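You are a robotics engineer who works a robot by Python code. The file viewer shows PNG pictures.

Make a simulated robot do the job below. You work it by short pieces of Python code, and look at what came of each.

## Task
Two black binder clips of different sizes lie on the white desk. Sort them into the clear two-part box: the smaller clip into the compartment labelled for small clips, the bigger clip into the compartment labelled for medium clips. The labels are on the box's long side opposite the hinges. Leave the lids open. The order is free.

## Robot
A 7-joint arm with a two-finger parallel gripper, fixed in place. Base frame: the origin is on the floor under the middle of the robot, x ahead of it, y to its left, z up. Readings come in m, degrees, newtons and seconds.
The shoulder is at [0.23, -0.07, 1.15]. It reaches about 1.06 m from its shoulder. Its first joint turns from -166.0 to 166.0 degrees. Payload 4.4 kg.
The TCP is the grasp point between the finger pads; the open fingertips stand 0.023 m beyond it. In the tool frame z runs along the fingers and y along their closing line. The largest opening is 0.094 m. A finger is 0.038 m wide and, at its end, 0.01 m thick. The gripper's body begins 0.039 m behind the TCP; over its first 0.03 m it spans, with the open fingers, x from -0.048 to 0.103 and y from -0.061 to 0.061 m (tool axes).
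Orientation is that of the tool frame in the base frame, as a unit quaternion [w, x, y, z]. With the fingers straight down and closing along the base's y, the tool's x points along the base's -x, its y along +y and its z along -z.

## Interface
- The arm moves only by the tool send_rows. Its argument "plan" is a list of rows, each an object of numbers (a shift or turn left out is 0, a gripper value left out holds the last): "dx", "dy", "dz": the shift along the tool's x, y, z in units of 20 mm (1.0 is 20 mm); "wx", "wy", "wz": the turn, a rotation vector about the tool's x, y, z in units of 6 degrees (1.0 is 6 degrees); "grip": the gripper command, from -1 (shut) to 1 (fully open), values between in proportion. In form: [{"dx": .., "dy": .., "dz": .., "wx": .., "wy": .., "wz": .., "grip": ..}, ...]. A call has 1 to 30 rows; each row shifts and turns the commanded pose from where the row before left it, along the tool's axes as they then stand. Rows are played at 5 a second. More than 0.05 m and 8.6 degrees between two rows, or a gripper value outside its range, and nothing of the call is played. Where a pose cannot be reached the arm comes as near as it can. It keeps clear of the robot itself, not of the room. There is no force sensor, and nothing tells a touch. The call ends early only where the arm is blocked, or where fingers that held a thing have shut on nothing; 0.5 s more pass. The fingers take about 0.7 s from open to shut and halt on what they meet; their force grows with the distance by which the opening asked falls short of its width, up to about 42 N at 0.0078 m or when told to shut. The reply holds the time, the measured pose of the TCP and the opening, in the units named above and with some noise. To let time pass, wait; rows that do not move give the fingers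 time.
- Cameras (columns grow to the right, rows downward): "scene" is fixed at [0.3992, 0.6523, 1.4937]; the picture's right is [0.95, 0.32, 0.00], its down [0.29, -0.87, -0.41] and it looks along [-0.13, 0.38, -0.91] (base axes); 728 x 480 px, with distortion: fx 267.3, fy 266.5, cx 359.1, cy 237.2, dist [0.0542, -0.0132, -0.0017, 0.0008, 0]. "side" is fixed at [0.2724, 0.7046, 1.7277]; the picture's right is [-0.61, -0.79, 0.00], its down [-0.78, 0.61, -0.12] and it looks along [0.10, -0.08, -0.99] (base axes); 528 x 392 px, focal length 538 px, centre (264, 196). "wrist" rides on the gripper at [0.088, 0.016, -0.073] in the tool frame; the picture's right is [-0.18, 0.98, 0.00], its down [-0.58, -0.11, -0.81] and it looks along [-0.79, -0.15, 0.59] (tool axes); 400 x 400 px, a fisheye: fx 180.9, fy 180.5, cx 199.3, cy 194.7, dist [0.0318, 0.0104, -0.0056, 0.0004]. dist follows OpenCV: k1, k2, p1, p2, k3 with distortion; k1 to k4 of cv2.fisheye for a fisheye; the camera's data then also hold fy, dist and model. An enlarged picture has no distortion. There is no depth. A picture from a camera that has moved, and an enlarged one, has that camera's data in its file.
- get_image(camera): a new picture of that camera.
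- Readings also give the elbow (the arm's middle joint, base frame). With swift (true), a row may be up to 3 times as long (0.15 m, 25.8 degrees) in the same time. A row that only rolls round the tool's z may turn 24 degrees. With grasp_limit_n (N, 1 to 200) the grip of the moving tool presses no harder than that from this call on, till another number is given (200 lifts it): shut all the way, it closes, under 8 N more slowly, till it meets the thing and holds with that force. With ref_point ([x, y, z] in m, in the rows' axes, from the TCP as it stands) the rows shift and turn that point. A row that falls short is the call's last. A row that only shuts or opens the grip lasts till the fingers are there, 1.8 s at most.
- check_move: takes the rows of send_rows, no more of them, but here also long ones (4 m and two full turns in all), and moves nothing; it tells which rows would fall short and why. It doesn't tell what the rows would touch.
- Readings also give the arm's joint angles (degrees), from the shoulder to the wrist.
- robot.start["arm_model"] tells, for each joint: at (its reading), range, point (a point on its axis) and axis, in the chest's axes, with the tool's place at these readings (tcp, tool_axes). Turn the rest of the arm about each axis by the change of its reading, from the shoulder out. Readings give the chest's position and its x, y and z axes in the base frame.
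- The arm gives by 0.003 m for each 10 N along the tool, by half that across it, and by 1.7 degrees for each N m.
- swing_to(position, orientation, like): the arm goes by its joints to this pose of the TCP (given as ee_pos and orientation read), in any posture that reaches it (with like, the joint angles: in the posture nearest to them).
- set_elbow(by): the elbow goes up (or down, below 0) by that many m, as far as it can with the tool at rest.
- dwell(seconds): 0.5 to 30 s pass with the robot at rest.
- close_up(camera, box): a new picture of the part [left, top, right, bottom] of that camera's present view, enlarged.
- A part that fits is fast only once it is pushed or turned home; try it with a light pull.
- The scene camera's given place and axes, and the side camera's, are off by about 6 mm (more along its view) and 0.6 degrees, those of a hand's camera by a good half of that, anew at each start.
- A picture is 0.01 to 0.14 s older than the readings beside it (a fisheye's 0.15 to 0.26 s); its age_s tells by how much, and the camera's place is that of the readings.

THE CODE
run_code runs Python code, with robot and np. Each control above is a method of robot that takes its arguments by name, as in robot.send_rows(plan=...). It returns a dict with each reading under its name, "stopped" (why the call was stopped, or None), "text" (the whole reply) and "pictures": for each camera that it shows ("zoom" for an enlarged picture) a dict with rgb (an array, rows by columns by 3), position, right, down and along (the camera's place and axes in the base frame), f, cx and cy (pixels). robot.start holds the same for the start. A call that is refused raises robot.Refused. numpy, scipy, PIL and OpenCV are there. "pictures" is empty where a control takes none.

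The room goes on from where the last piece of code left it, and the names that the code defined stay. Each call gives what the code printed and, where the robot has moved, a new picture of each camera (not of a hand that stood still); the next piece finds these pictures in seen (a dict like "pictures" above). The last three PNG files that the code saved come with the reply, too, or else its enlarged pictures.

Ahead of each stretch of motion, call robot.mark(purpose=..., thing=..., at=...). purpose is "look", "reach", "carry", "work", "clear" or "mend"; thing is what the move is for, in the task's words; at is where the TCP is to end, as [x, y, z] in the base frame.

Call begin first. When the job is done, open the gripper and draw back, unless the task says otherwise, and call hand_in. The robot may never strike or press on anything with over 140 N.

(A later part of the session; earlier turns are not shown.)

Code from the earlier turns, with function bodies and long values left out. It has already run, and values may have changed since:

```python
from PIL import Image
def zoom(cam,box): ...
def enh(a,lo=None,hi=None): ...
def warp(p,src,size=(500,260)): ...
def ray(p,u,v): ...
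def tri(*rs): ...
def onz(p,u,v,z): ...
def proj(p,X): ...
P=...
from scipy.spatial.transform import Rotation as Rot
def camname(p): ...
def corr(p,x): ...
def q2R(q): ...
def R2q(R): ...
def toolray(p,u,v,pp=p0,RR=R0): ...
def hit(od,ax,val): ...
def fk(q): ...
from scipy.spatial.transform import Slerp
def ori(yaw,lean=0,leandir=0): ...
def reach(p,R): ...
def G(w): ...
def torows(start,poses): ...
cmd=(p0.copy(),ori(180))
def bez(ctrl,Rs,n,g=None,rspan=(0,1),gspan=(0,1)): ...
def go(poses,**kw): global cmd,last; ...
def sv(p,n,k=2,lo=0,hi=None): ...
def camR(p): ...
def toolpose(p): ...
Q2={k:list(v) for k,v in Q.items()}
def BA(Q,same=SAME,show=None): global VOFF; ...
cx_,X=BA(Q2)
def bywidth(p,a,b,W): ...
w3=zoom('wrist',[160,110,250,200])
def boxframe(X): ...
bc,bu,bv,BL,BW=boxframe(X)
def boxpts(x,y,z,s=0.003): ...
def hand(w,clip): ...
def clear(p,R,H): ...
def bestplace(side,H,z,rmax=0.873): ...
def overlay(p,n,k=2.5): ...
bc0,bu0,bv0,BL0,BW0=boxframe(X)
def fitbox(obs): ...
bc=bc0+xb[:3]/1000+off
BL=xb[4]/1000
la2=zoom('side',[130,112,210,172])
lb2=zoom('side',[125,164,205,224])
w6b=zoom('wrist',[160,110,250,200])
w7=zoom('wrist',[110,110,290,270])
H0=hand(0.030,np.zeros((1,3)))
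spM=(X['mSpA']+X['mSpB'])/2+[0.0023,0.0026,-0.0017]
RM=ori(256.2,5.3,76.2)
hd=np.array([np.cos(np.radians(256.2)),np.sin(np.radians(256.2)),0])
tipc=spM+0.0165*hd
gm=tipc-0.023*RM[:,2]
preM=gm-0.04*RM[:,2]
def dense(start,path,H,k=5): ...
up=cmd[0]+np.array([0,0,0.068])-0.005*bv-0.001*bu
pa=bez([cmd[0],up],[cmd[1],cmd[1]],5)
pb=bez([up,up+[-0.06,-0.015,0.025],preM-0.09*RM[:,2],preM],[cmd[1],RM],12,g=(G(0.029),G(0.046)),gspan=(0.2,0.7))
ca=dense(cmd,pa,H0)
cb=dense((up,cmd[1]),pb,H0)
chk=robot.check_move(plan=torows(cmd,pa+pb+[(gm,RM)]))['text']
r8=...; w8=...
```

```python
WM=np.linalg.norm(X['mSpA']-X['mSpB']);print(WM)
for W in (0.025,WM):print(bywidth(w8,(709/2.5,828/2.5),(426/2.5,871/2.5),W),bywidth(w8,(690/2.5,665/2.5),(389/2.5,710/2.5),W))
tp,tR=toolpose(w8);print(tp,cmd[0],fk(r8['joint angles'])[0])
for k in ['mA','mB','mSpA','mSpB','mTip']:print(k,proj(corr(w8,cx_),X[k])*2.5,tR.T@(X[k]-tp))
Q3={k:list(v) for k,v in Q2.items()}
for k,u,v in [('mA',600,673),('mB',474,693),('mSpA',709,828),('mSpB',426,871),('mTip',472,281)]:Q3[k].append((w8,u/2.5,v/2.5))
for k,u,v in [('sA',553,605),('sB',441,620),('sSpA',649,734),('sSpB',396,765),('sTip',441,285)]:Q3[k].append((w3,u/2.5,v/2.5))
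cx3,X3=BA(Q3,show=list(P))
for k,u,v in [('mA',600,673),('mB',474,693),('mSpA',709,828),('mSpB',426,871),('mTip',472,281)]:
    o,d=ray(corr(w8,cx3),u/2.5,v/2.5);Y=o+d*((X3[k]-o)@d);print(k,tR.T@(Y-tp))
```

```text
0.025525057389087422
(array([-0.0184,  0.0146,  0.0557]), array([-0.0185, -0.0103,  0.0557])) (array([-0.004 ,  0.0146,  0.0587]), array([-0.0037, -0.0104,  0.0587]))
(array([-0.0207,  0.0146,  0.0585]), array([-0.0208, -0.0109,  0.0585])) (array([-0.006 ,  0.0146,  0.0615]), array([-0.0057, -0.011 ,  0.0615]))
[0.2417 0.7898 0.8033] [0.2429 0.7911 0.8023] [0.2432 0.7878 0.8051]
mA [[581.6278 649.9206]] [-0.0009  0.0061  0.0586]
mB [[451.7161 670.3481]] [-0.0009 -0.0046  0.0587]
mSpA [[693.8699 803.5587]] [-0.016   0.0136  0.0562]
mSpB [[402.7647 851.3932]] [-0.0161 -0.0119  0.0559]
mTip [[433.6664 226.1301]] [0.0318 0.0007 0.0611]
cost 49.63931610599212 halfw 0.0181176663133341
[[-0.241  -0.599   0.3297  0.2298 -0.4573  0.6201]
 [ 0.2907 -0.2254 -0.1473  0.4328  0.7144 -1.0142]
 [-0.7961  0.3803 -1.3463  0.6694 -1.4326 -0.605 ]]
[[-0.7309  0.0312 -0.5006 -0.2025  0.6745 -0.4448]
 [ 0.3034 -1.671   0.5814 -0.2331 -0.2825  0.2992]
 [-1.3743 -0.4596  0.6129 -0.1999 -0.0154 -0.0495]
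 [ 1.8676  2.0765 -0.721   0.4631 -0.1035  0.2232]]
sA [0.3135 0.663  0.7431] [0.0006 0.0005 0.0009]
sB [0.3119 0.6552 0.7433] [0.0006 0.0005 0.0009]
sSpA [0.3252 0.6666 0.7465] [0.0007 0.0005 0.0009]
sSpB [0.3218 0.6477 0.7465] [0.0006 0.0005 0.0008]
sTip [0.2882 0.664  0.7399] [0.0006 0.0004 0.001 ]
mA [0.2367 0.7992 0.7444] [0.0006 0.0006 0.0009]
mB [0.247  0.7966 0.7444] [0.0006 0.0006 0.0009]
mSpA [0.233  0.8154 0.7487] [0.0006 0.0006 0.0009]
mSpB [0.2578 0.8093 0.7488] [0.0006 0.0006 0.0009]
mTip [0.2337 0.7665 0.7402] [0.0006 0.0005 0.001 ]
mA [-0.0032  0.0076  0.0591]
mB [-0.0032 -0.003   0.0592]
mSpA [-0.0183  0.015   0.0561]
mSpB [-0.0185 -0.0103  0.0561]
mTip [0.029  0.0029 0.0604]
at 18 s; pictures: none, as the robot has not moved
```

```python
gm2=cmd[0]+cmd[1]@np.array([-0.002,0.0023,0.0392]);RM2=ori(256.2,5.6,76.2)
path=bez([cmd[0],gm2],[cmd[1],RM2],5,g=(G(0.046),G(0.038)))
chk=robot.check_move(plan=torows(cmd,path))['text'];print(chk,reach(gm2,RM2))
if 'every row' in chk:
    robot.mark(purpose='reach',thing='bigger binder clip',at=gm2.tolist())
    r9=go(path+[path[-1]])
    w9=zoom('wrist',[155,105,255,205]);sv(w9,'a.png',2.5)
```

```text
every row is in reach 0.8762336219769167
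clock: 18.8
ee_pos: [0.2416, 0.7944, 0.7645]
orientation: [0.035, -0.617, 0.786, 0.029]
gripper_width: 0.0385
joint angles: [-80.7, 93.5, 39.7, 28.6, -47.1, 60.3, 25.2]
elbow: [0.2796, 0.3925, 1.0882]
joints allow a turn about the tool's z of: [150.0, -200.0]
chest position: [0.2303, 0.0014, 1.1495]
chest axes: [[1.0, -0.0001, -0.0008], [0.0001, 1.0, -0.0011], [0.0008, 0.0011, 1.0]]
stopped None
err [-0.0004 -0.0027  0.0011] [-0.3489  0.2269  0.0696]
at 19 s; pictures: scene, wrist, side, a.png
```

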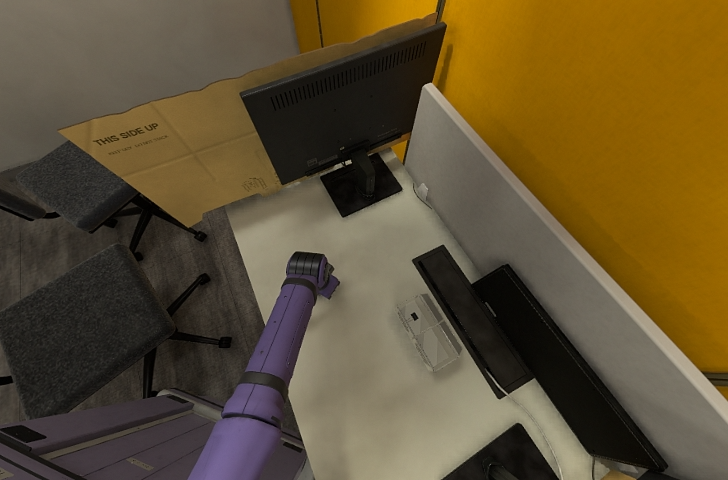

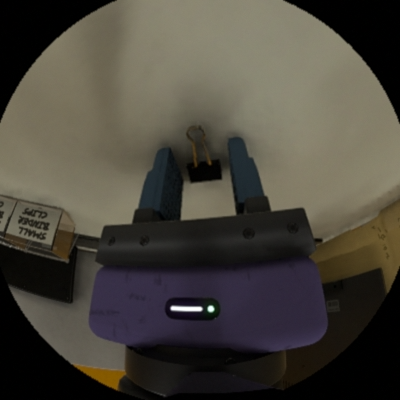

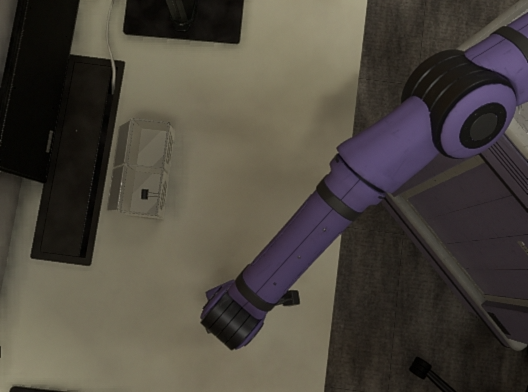

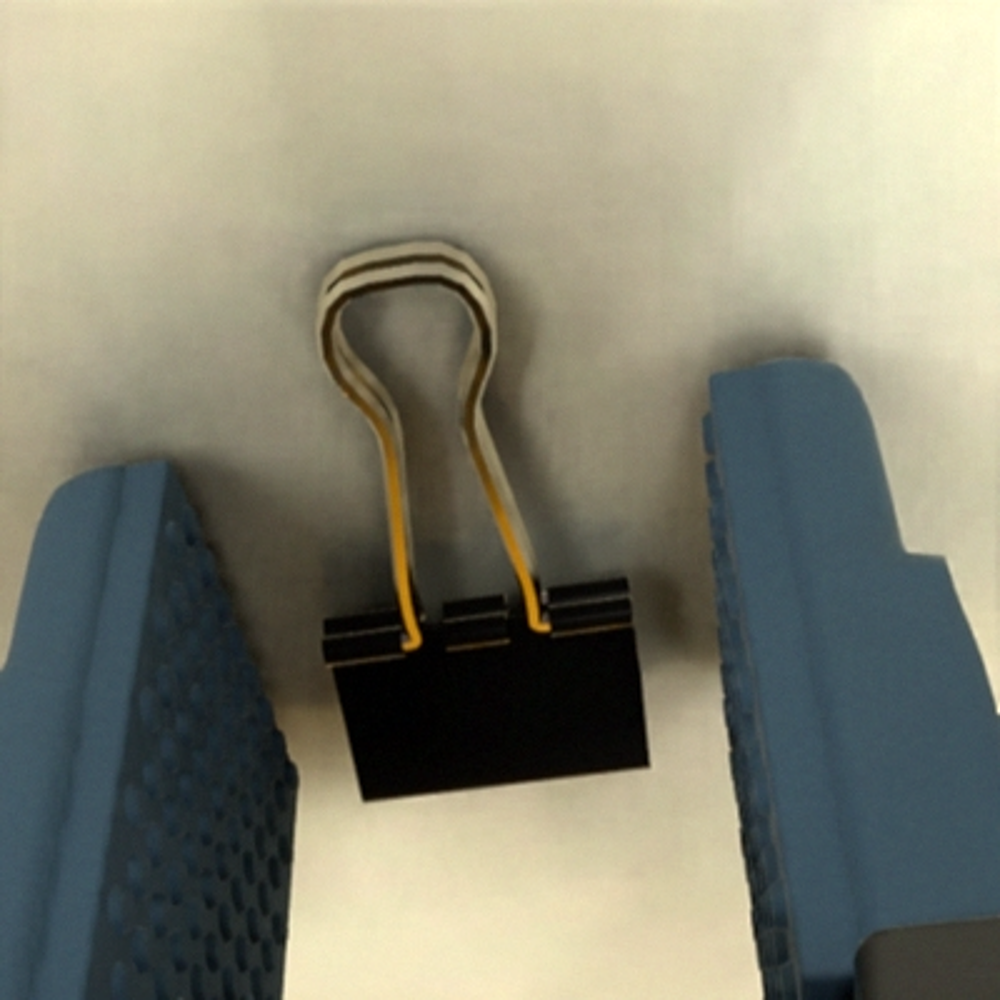

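```python
a,b=bywidth(w9,(650/2.5,766/2.5),(363/2.5,801/2.5),0.025);print(a,b)
if a[2]<0.0185 and a[0]>-0.019:
    r10=go([(cmd[0],cmd[1],-1)],grasp_limit_n=18)
    w10=zoom('wrist',[155,105,255,205]);sv(w10,'a.png',2.5)
clipM=np.vstack([boxpts((-.0185,.001),(-.0127,.0127),(.016,.028)),boxpts((.001,.0295),(-.006,.006),(.02,.025)),boxpts((.0295,.032),(-.003,.003),(.02,.024))])
HM=hand(0.035,clipM)
for z in (0.788,0.782,0.778):bestplace(-1,HM,z,0.875)
```

```text
[-0.0163  0.0121  0.017 ] [-0.0164 -0.0129  0.017 ]
clock: 20.1
ee_pos: [0.2405, 0.7957, 0.7647]
orientation: [0.035, -0.617, 0.786, 0.029]
gripper_width: 0.0251
joint angles: [-80.9, 93.6, 39.6, 28.3, -47.0, 60.4, 25.3]
elbow: [0.2781, 0.392, 1.0911]
joints allow a turn about the tool's z of: [150.0, -200.0]
chest position: [0.2303, 0.0015, 1.1495]
chest axes: [[1.0, 0.0, -0.0008], [0.0, 1.0, -0.0012], [0.0008, 0.0012, 1.0]]
stopped None
err [-0.0015 -0.0014  0.0013] [-0.3489  0.2269  0.0696]
0.788 [ -0.8938   0.1376 225.3189  17.8686  64.9938] [0.5611 0.7332 0.788 ] 0.8372184632560199 [0.0046 0.0046 0.0069 0.0071 0.0672 0.0147]
0.782 [ -0.6351   1.2651 225.591   15.3577  63.7988] [0.5614 0.7344 0.782 ] 0.8464838303917818 [0.0045 0.0045 0.0066 0.0066 0.0641 0.0096]
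0.778 [ -0.4103   1.6114 225.6961  14.3046  62.8417] [0.5616 0.7347 0.778 ] 0.8507249138118398 [0.0045 0.0045 0.0066 0.0066 0.0627 0.006 ]
at 20 s; pictures: scene, wrist, side, a.png
```

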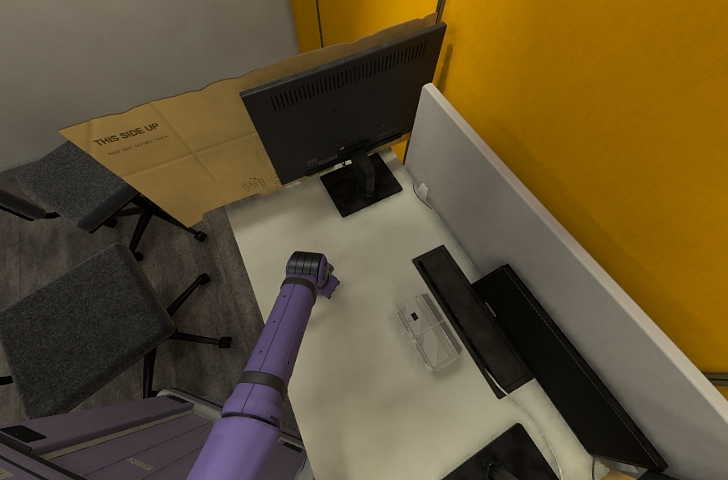

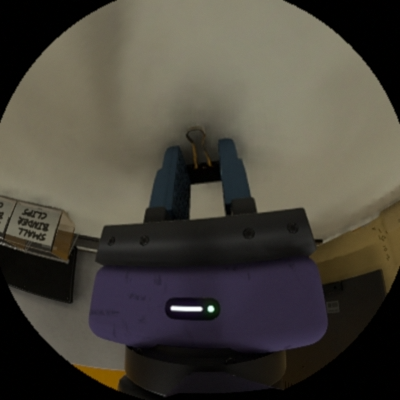

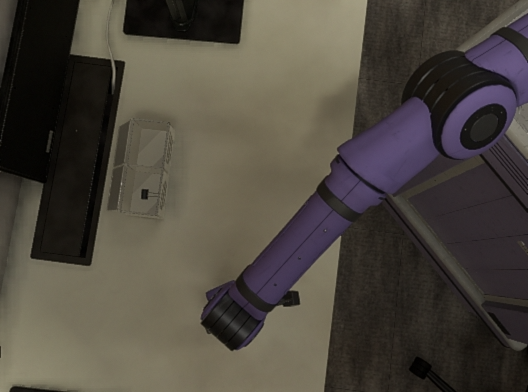

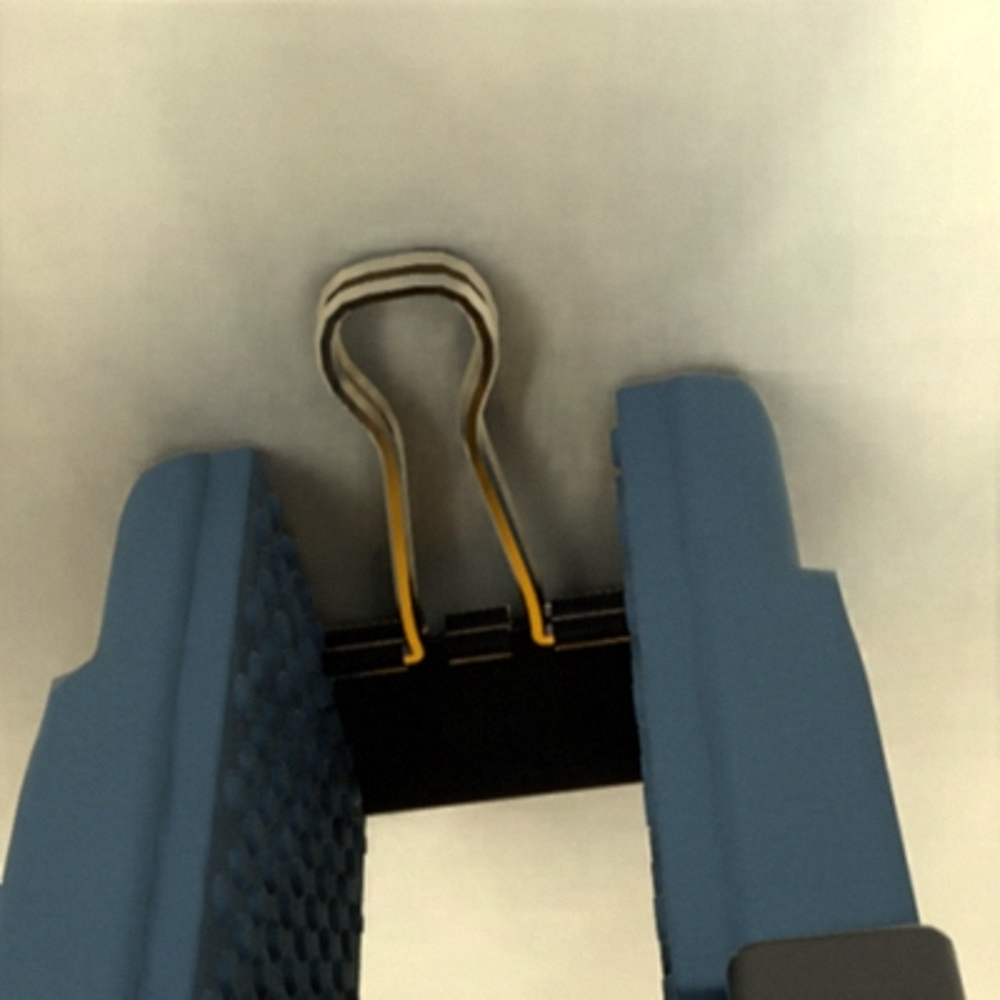

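```python
RP=ori(226.2,11,50);cM=bc-bu*BL/4
def centre(R,z,H):
    best=None
    for du in np.arange(-.004,.0041,.001):
        for dv in np.arange(-.004,.0081,.00025):
            p=bc-bu*BL/4+du*bu+dv*bv;p[2]=z;c=clear(p,R,H);s=min(c[:2])+0.3*min(c[2:4])
            if best is None or s>best[0]:best=(s,p,c)
    print(best,reach(best[1],R));return best[1]
PM=centre(RP,0.783,HM);preP=PM+[0,0,0.062]
path=bez([cmd[0],cmd[0]+[0,-0.008,0.14],preP+[-0.03,0,0.085],preP],[cmd[1],RP],15,rspan=(0.08,0.9))
c1=dense(cmd,path,HM);print(c1,dense((preP,RP),[(PM,RP)],HM,30),max(reach(p,R) for p,R,_ in path))
chk=robot.check_move(plan=torows(cmd,path+[(PM,RP)]))['text'];print(chk)
if c1[:5].min()>0.012 and 'every row' in chk:
    robot.mark(purpose='carry',thing='bigger binder clip',at=PM.tolist())
    r11=go(path+[path[-1]])
    w11=zoom('wrist',[130,85,270,205]);overlay(w11,'a.png')
    w11b=zoom('wrist',[230,75,360,195]);overlay(w11b,'b.png')
    w11c=zoom('wrist',[155,105,255,205]);sv(w11c,'c.png',2.5)
    print(toolpose(w11)[0],cmd[0])
```

```text
(np.float64(0.0067314132438622155), array([0.5634, 0.7345, 0.783 ]), array([0.0043, 0.0045, 0.0079, 0.0084, 0.0628, 0.0124])) 0.8607033157466488
[ 0.0163  0.0185  0.0222  0.0225  0.0705 -0.004 ] [0.0043 0.0045 0.0079 0.0084 0.0628 0.0124] 0.874921595688395
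every row is in reach
clock: 23.5
ee_pos: [0.5621, 0.733, 0.8452]
orientation: [0.084, -0.392, 0.915, 0.043]
gripper_width: 0.0251
joint angles: [-56.6, 81.3, 33.9, 44.7, -46.0, 53.1, 40.5]
elbow: [0.4675, 0.3328, 1.1862]
joints allow a turn about the tool's z of: [140.0, -220.0]
chest position: [0.2307, 0.0013, 1.1494]
chest axes: [[1.0, -0.0001, -0.0012], [0.0001, 1.0, -0.0011], [0.0012, 0.0011, 1.0]]
stopped None
err [-0.0013 -0.0015  0.0002] [-0.1157  0.1254  0.1842]
-1 -1 0 [ 49.3005 342.8912]
-1 -1 -0.06 [113.6425  23.2468]
-1 1 0 [268.6757 683.6336]
-1 1 -0.06 [285.2658 408.6833]
0 -1 0 [850.8383 180.2302]
0 -1 -0.06 [ 756.6304 -135.8326]
0 1 0 [804.5631 604.1706]
0 1 -0.06 [745.4149 322.7055]
1 -1 0 [1865.5249  -25.6864]
1 -1 -0.06 [1531.8916 -327.6374]
1 1 0 [1428.6313  511.6318]
1 1 -0.06 [1269.672   224.7492]
-1 -1 0 [-455.763   548.7868]
-1 -1 -0.06 [-409.3168  318.0467]
-1 1 0 [-297.4037  794.7568]
-1 1 -0.06 [-285.4279  596.2798]
0 -1 0 [122.8391 431.3675]
0 -1 -0.06 [ 54.8337 203.2129]
0 1 0 [ 89.4346 737.3952]
0 1 -0.06 [ 46.7376 534.2154]
1 -1 0 [855.3058 282.7235]
1 -1 -0.06 [614.4676  64.7557]
1 1 0 [539.9276 670.5947]
1 1 -0.06 [425.1804 463.5043]
[0.5614 0.7348 0.8438] [0.5634 0.7345 0.845 ]
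at 24 s; pictures: scene, wrist, side, a.png, b.png, c.png
```

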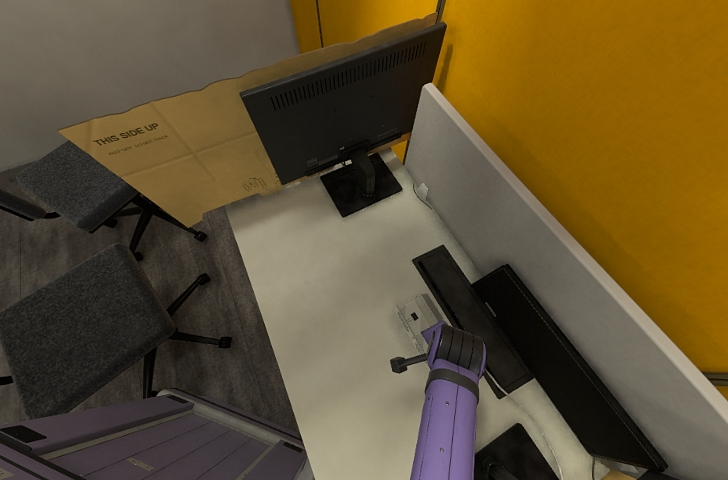

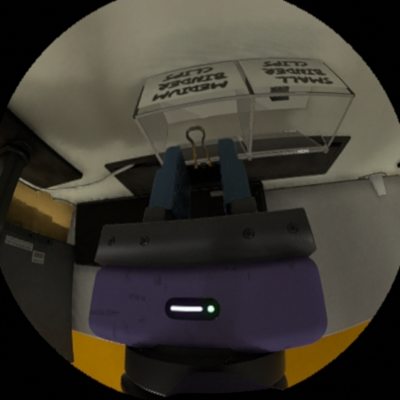

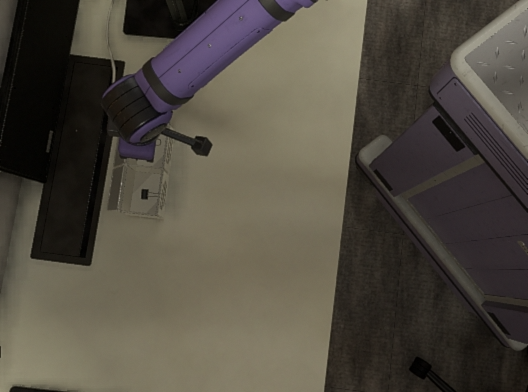

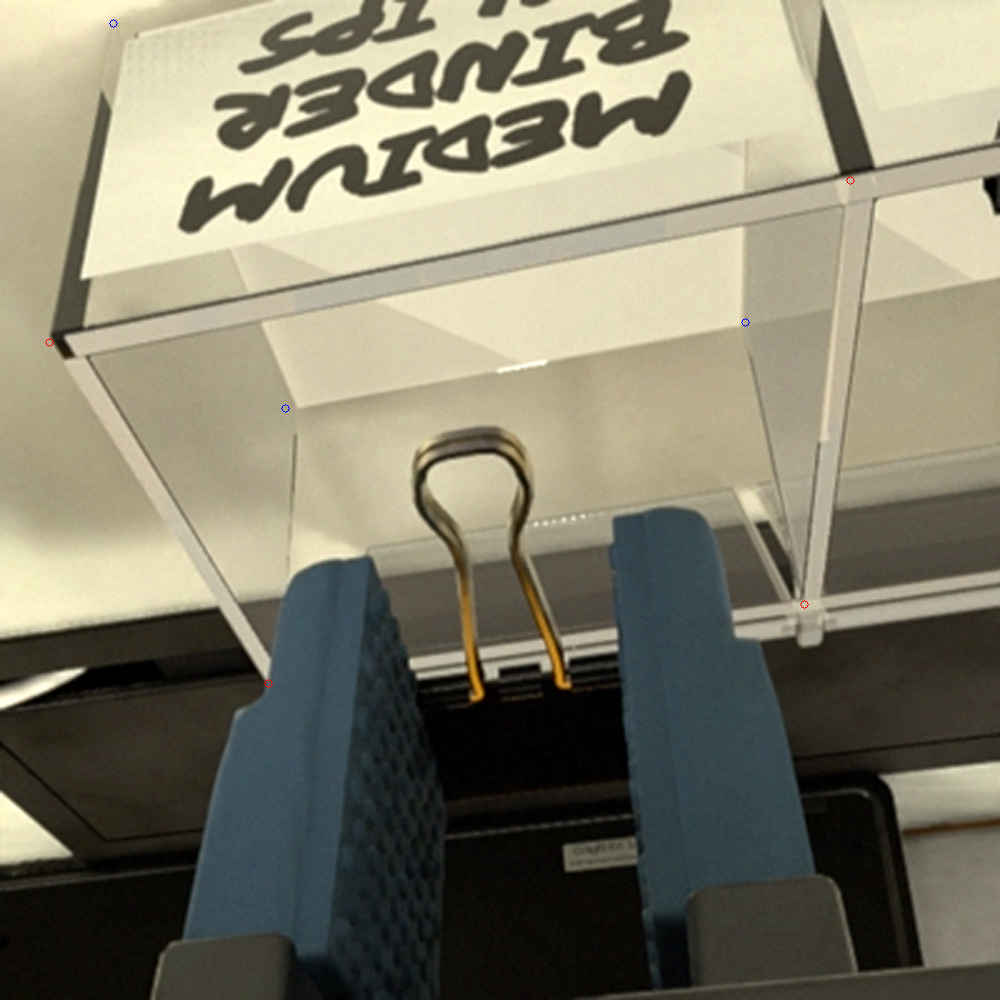

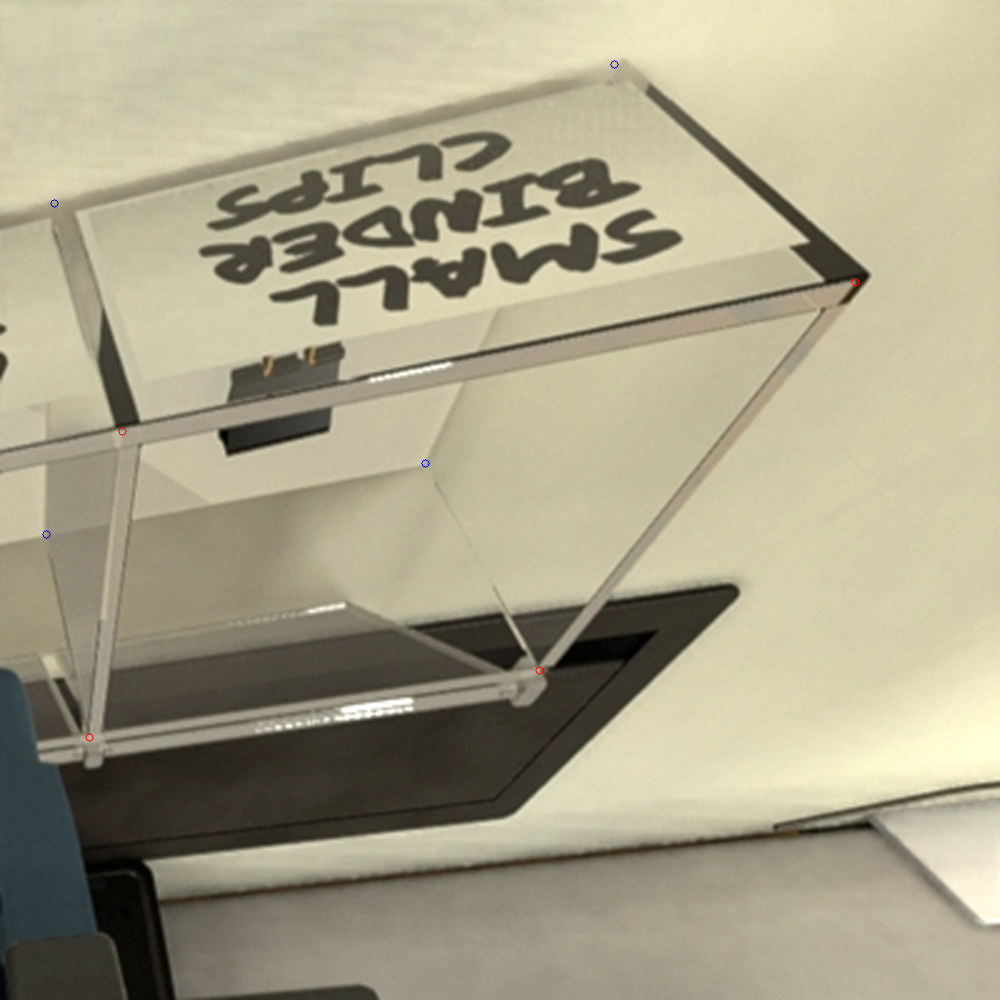

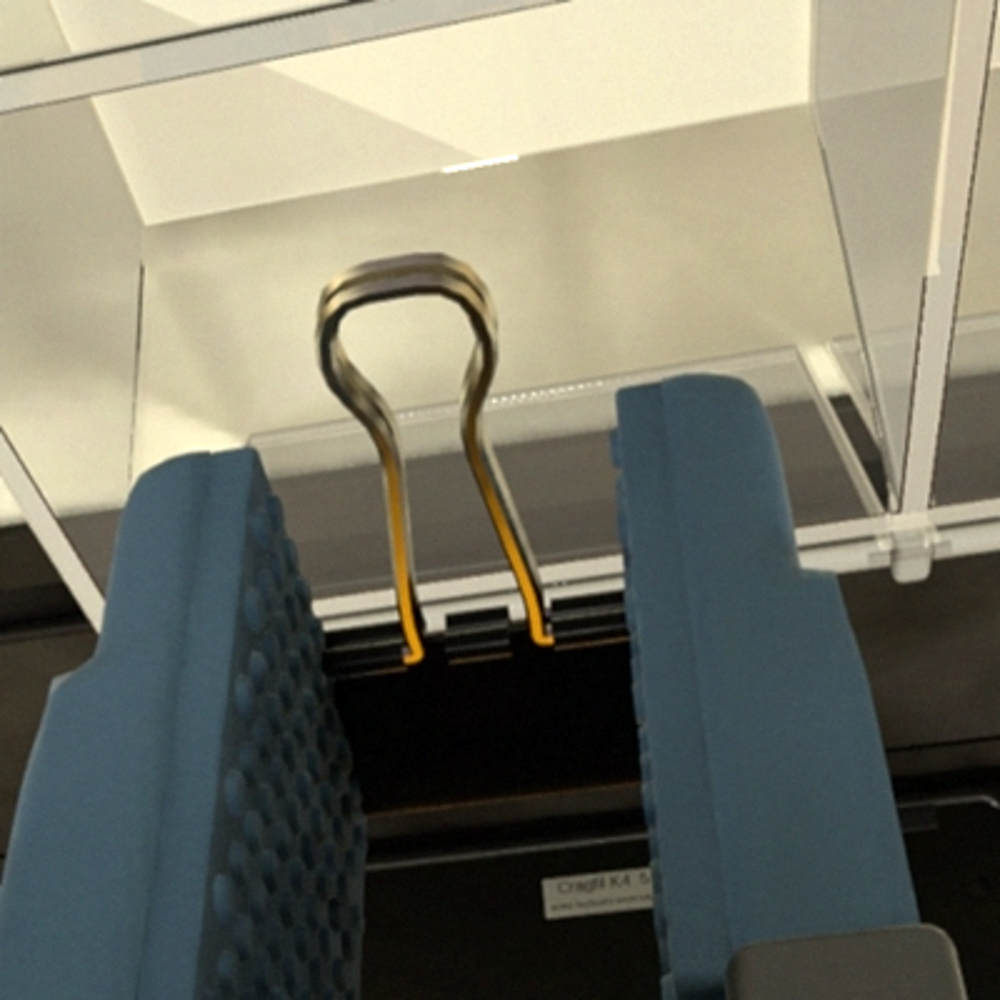

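```python
obs2=[(w11,70,346,-1,-1),(w11,860,187,0,-1),(w11,812,605,0,1),(w11b,843,292,1,-1),(w11b,538,672,1,1),(w11b,129,436,0,-1)]
cx_old=cx_.copy()
for c_ in (cx3,cx_old):
    cx_=c_
    xb=fitbox(obs2)
    tp,tR=toolpose(w11)
    bcn=bc0+xb[:3]/1000+cmd[0]-tp
    print(bcn,(bcn-bc)@bu,(bcn-bc)@bv,np.degrees(Rot.from_matrix(tR@cmd[1].T).as_rotvec()))
    print(bywidth(w9,(650/2.5,778/2.5),(363/2.5,813/2.5),0.025))
```

```text
[  1.9567   3.9487  -0.9104   0.004  163.0098  62.8462] [ 0.1836 -0.0265 -0.216   0.0718 -0.6387 -0.3271  0.6721  0.1152 -0.334
 -0.1278 -0.0051  0.1366  0.7827  1.5795 -0.3642  0.008  -0.4902 -0.1538]
[0.5335 0.7621 0.8009] -0.00015603749018309942 0.0011829598227040834 [-0.3074  0.2284  0.1208]
(array([-0.0153,  0.0124,  0.0148]), array([-0.0154, -0.0126,  0.0148]))
[  3.3702   4.8716  -1.8836  -0.0506 162.7995  62.7355] [ 0.1781 -0.0853 -0.2898  0.0745 -0.6306 -0.3092  0.7478  0.1347 -0.2253
 -0.0748 -0.0583  0.1386  1.3481  1.9487 -0.7534 -0.1013 -0.7005 -0.2645]
[0.5349 0.763  0.7999] -0.0005373545370150242 0.002827425636765589 [-0.3074  0.2284  0.1208]
(array([-0.0169,  0.012 ,  0.0162]), array([-0.017 , -0.013 ,  0.0162]))
at 24 s; pictures: none, as the robot has not moved
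```

```python
bc=bcn.copy();BL=xb[4]/1000;BW=xb[5]/1000
PM2=PM+0.0026*bv-0.0003*bu
path=bez([cmd[0],PM2+[0,0,0.058],PM2+[0,0,0.05],PM2],[cmd[1],RP],8)
c1=dense(cmd,path,HM);print(c1)
chk=robot.check_move(plan=torows(cmd,path))['text'];print(chk)
if c1.min()>0.0035 and 'every row' in chk:
    robot.mark(purpose='carry',thing='bigger binder clip',at=PM2.tolist())
    r12=go(path)
    w12=zoom('wrist',[100,100,300,280]);overlay(w12,'a.png')
    sv(zoom('wrist',[155,105,255,205]),'b.png',2.5)
    sv(zoom('side',[90,105,210,235]),'c.png',2)
```

```text
[0.004  0.0047 0.008  0.0081 0.0624 0.0124]
every row is in reach
clock: 25.4
ee_pos: [0.5643, 0.7358, 0.7838]
orientation: [0.084, -0.392, 0.915, 0.043]
gripper_width: 0.0251
joint angles: [-58.1, 88.6, 34.8, 36.9, -47.3, 52.6, 38.5]
elbow: [0.4584, 0.3378, 1.1251]
joints allow a turn about the tool's z of: [140.0, -210.0]
chest position: [0.2307, 0.0014, 1.1494]
chest axes: [[1.0, 0.0, -0.0012], [0.0, 1.0, -0.0011], [0.0012, 0.0011, 1.0]]
stopped None
err [-0.0011 -0.0004  0.0008] [-0.1157  0.1254  0.1842]
-1 -1 0 [111.0413 535.4639]
-1 -1 -0.06 [184.835  178.6105]
-1 1 0 [321.4185 672.5335]
-1 1 -0.06 [337.859  411.9242]
0 -1 0 [848.4203 442.0508]
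0 -1 -0.06 [737.9063  67.5576]
0 1 0 [763.0617 631.5689]
0 1 -0.06 [706.1967 358.0502]
1 -1 0 [1866.2276  313.1124]
1 -1 -0.06 [1438.8946  -73.196 ]
1 1 0 [1293.6879  582.3507]
1 1 -0.06 [1135.188  295.305]
at 25 s; pictures: scene, wrist, side, a.png, b.png, c.png
```

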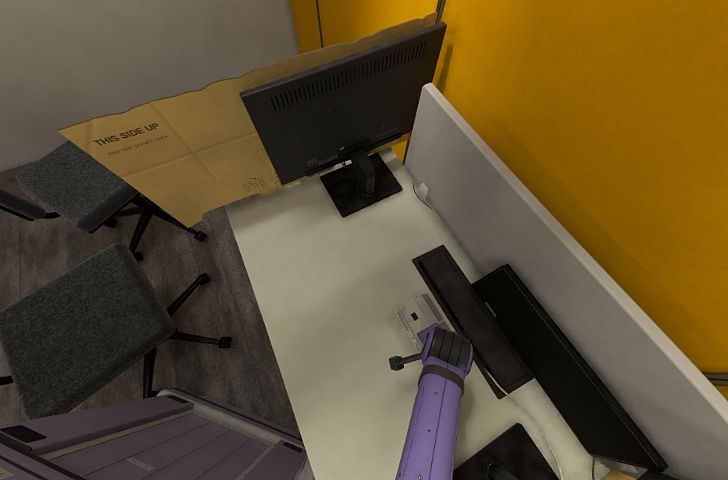

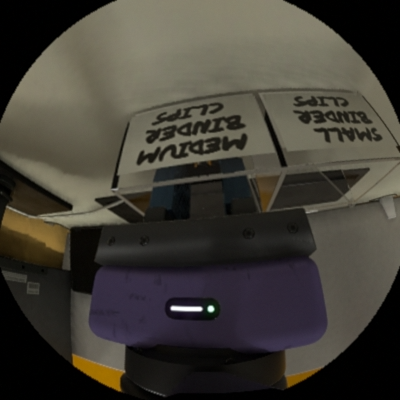

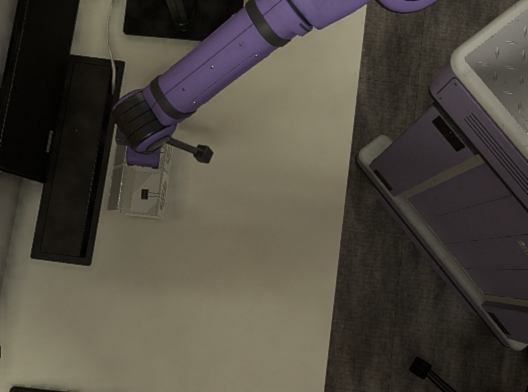

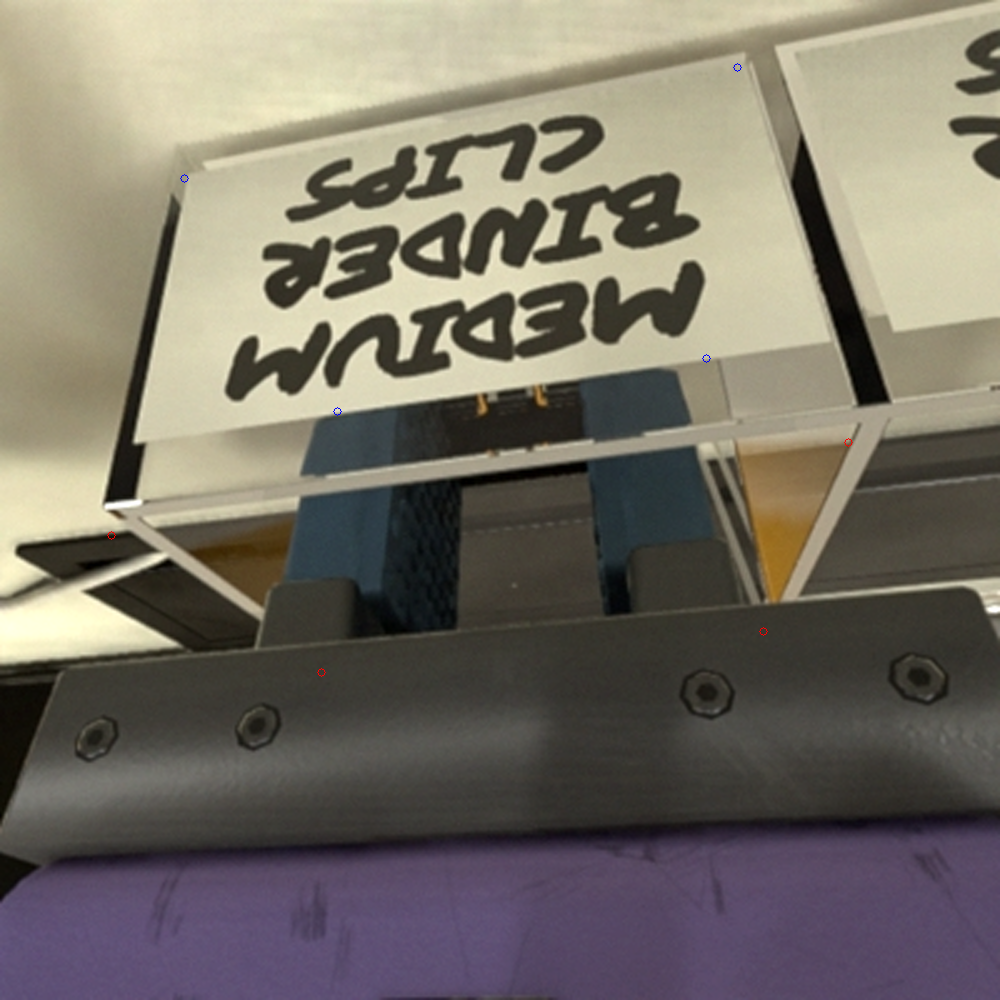

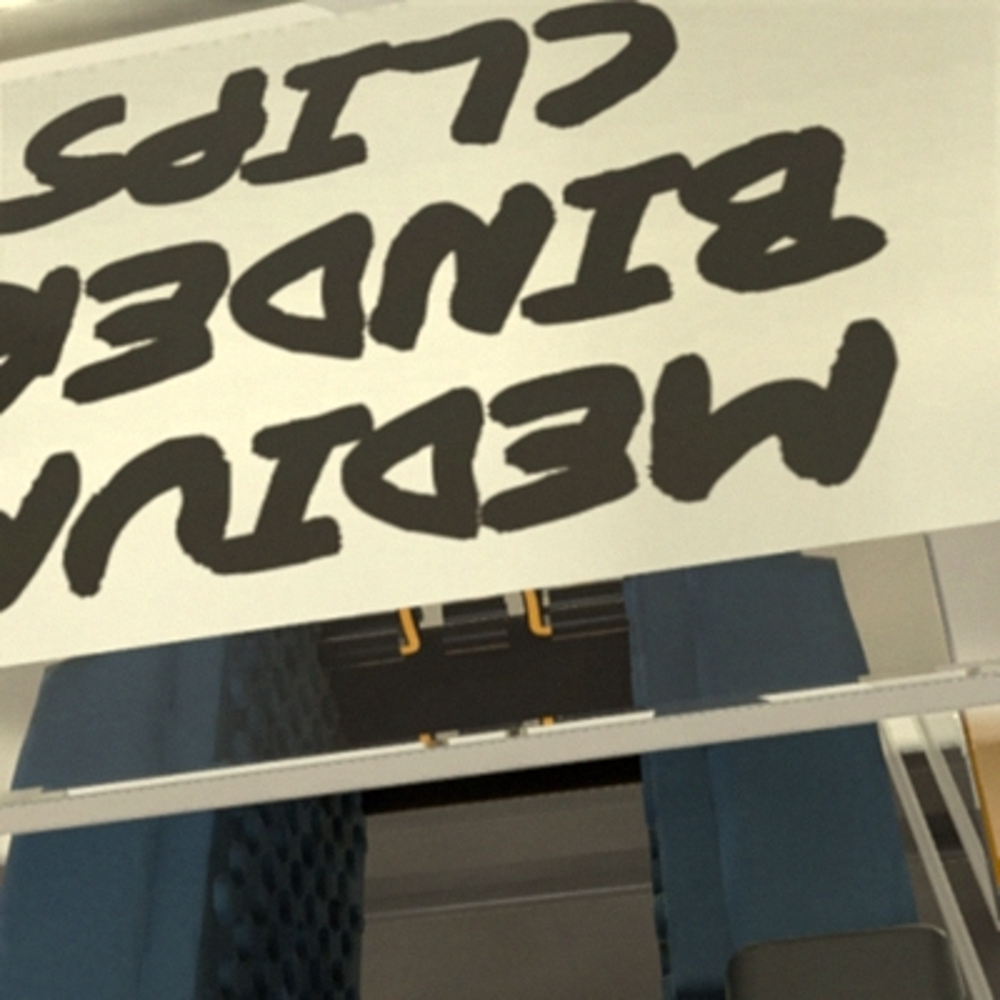

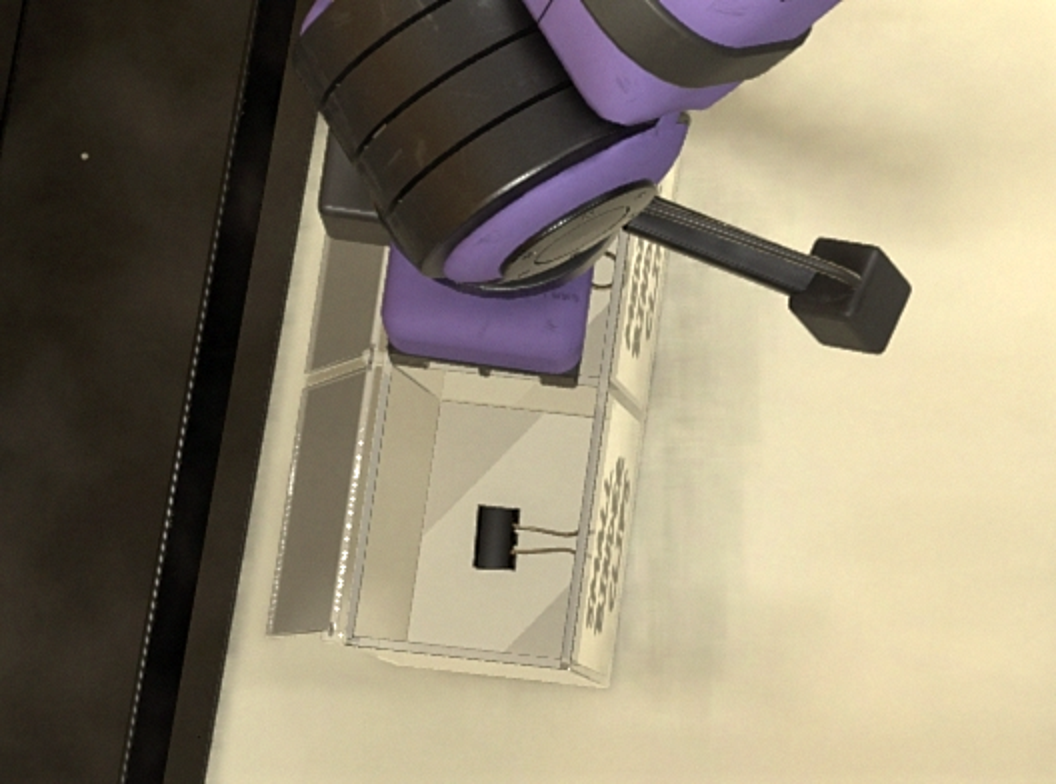

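```python
H1=hand(0.035,np.zeros((1,3)))
end=np.array([0.45,0.62,0.95])
path=bez([cmd[0],cmd[0]+[0,0,0.10]-0.006*bv,cmd[0]+[0,0,0.15]-0.012*bv,end],[cmd[1],cmd[1]],12,g=(G(0.034),1),gspan=(0.42,0.95))
c1=dense(cmd,path,H1);print(c1,[(round(p[2],3),round(g,2)) for p,_,g in path])
chk=robot.check_move(plan=torows(cmd,path))['text'];print(chk)
if c1.min()>0.004 and 'every row' in chk:
    robot.mark(purpose='clear',thing='bigger binder clip',at=end.tolist())
    r13=go([(cmd[0],cmd[1],G(0.034))]+path)
    sv(zoom('side',[90,105,210,235]),'a.png',2)
    sv(zoom('scene',[378,290,478,380]),'b.png',2)
```

```text
[0.0089 0.0052 0.0082 0.0081 0.0626 0.017 ] [(np.float64(0.788), np.float64(-0.28)), (np.float64(0.801), np.float64(-0.28)), (np.float64(0.822), np.float64(-0.28)), (np.float64(0.85), np.float64(-0.28)), (np.float64(0.881), np.float64(-0.28)), (np.float64(0.909), np.float64(-0.08)), (np.float64(0.927), np.float64(0.23)), (np.float64(0.938), np.float64(0.52)), (np.float64(0.944), np.float64(0.77)), (np.float64(0.948), np.float64(0.96)), (np.float64(0.949), np.float64(1.0)), (np.float64(0.95), np.float64(1.0))]
every row is in reach
clock: 28.7
ee_pos: [0.4498, 0.6178, 0.9513]
orientation: [0.084, -0.391, 0.915, 0.043]
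gripper_width: 0.092
joint angles: [-52.9, 55.7, 32.2, 88.1, -49.7, 40.8, 62.5]
elbow: [0.4566, 0.2675, 1.3805]
joints allow a turn about the tool's z of: [180.0, -240.0]
chest position: [0.2306, 0.0011, 1.1494]
chest axes: [[1.0, -0.0001, -0.0011], [0.0001, 1.0, -0.0009], [0.0011, 0.0009, 1.0]]
stopped None
err [-0.0002 -0.0022  0.0013] [-0.1059  0.1305  0.0793]
at 29 s; pictures: scene, wrist, side, a.png, b.png
```

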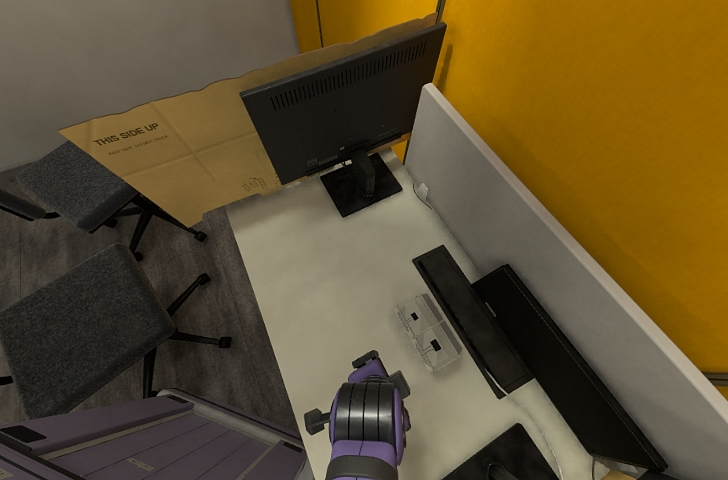

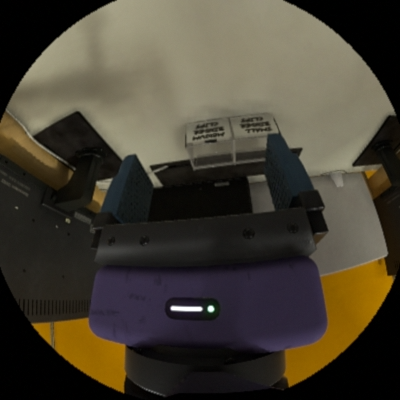

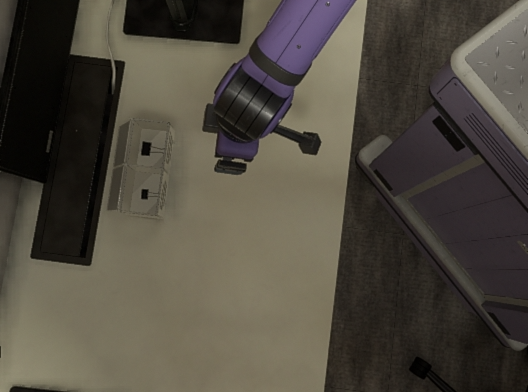

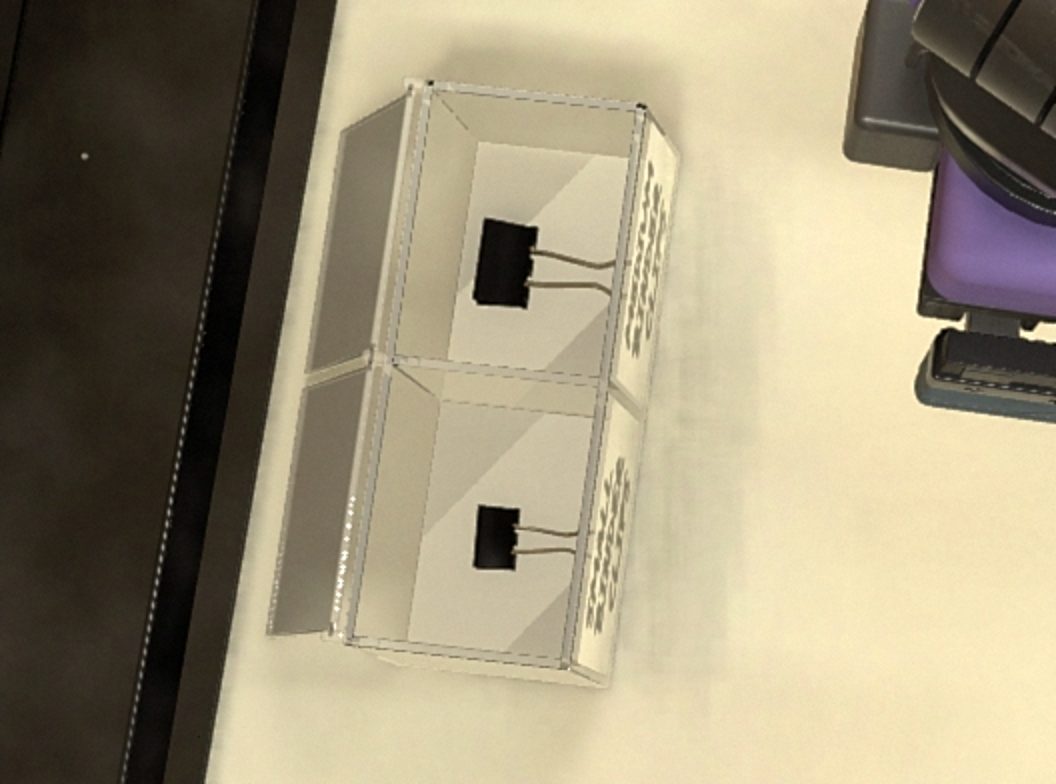

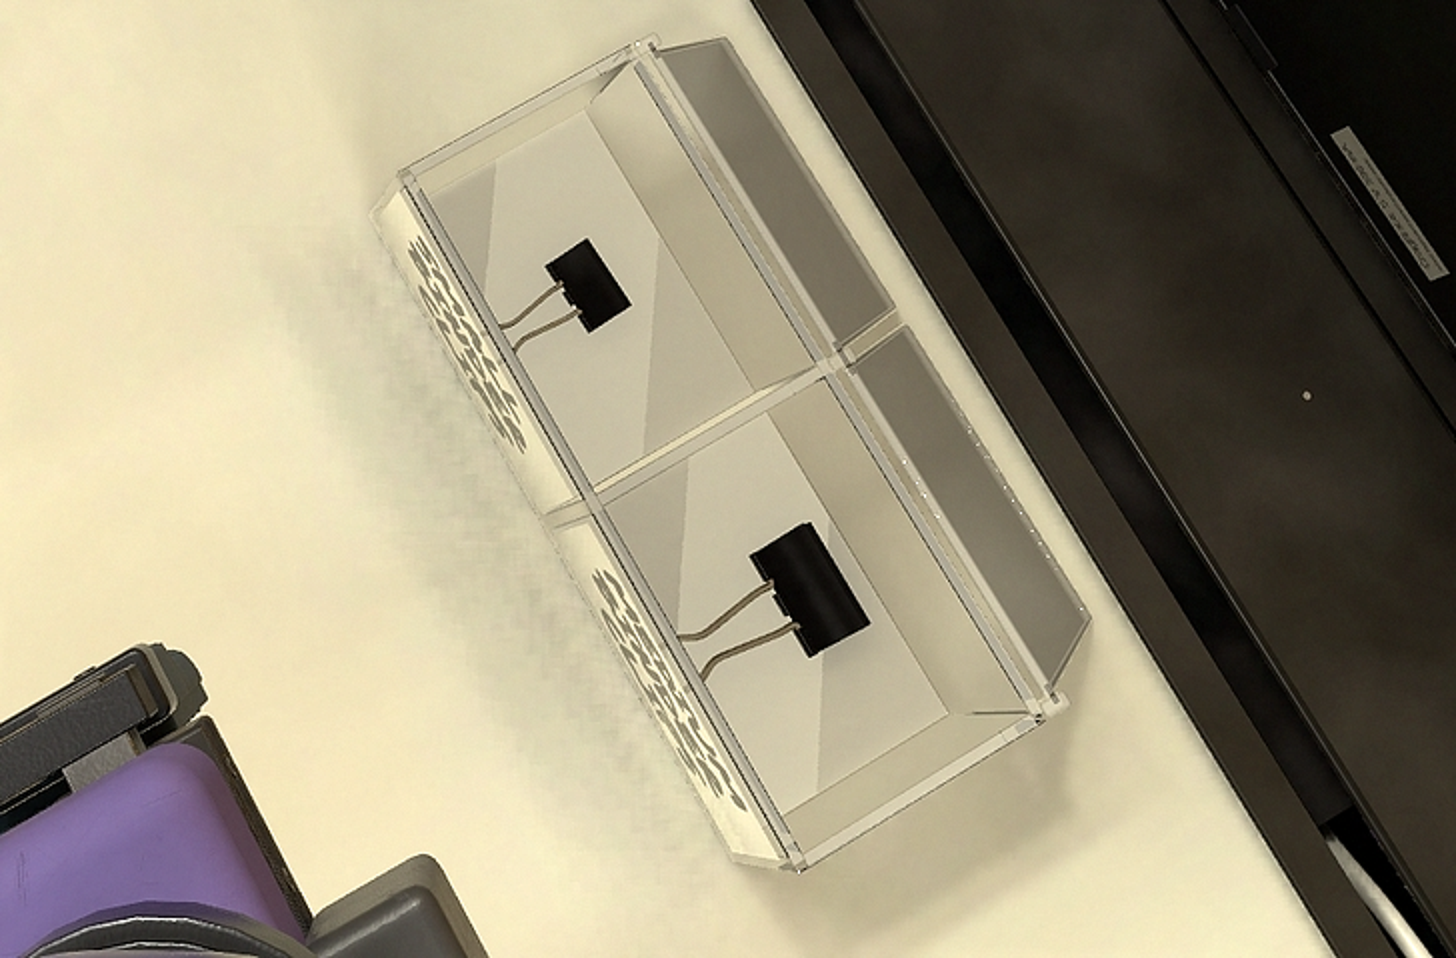

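Request:
hand_in()

```text
Handed in.
```

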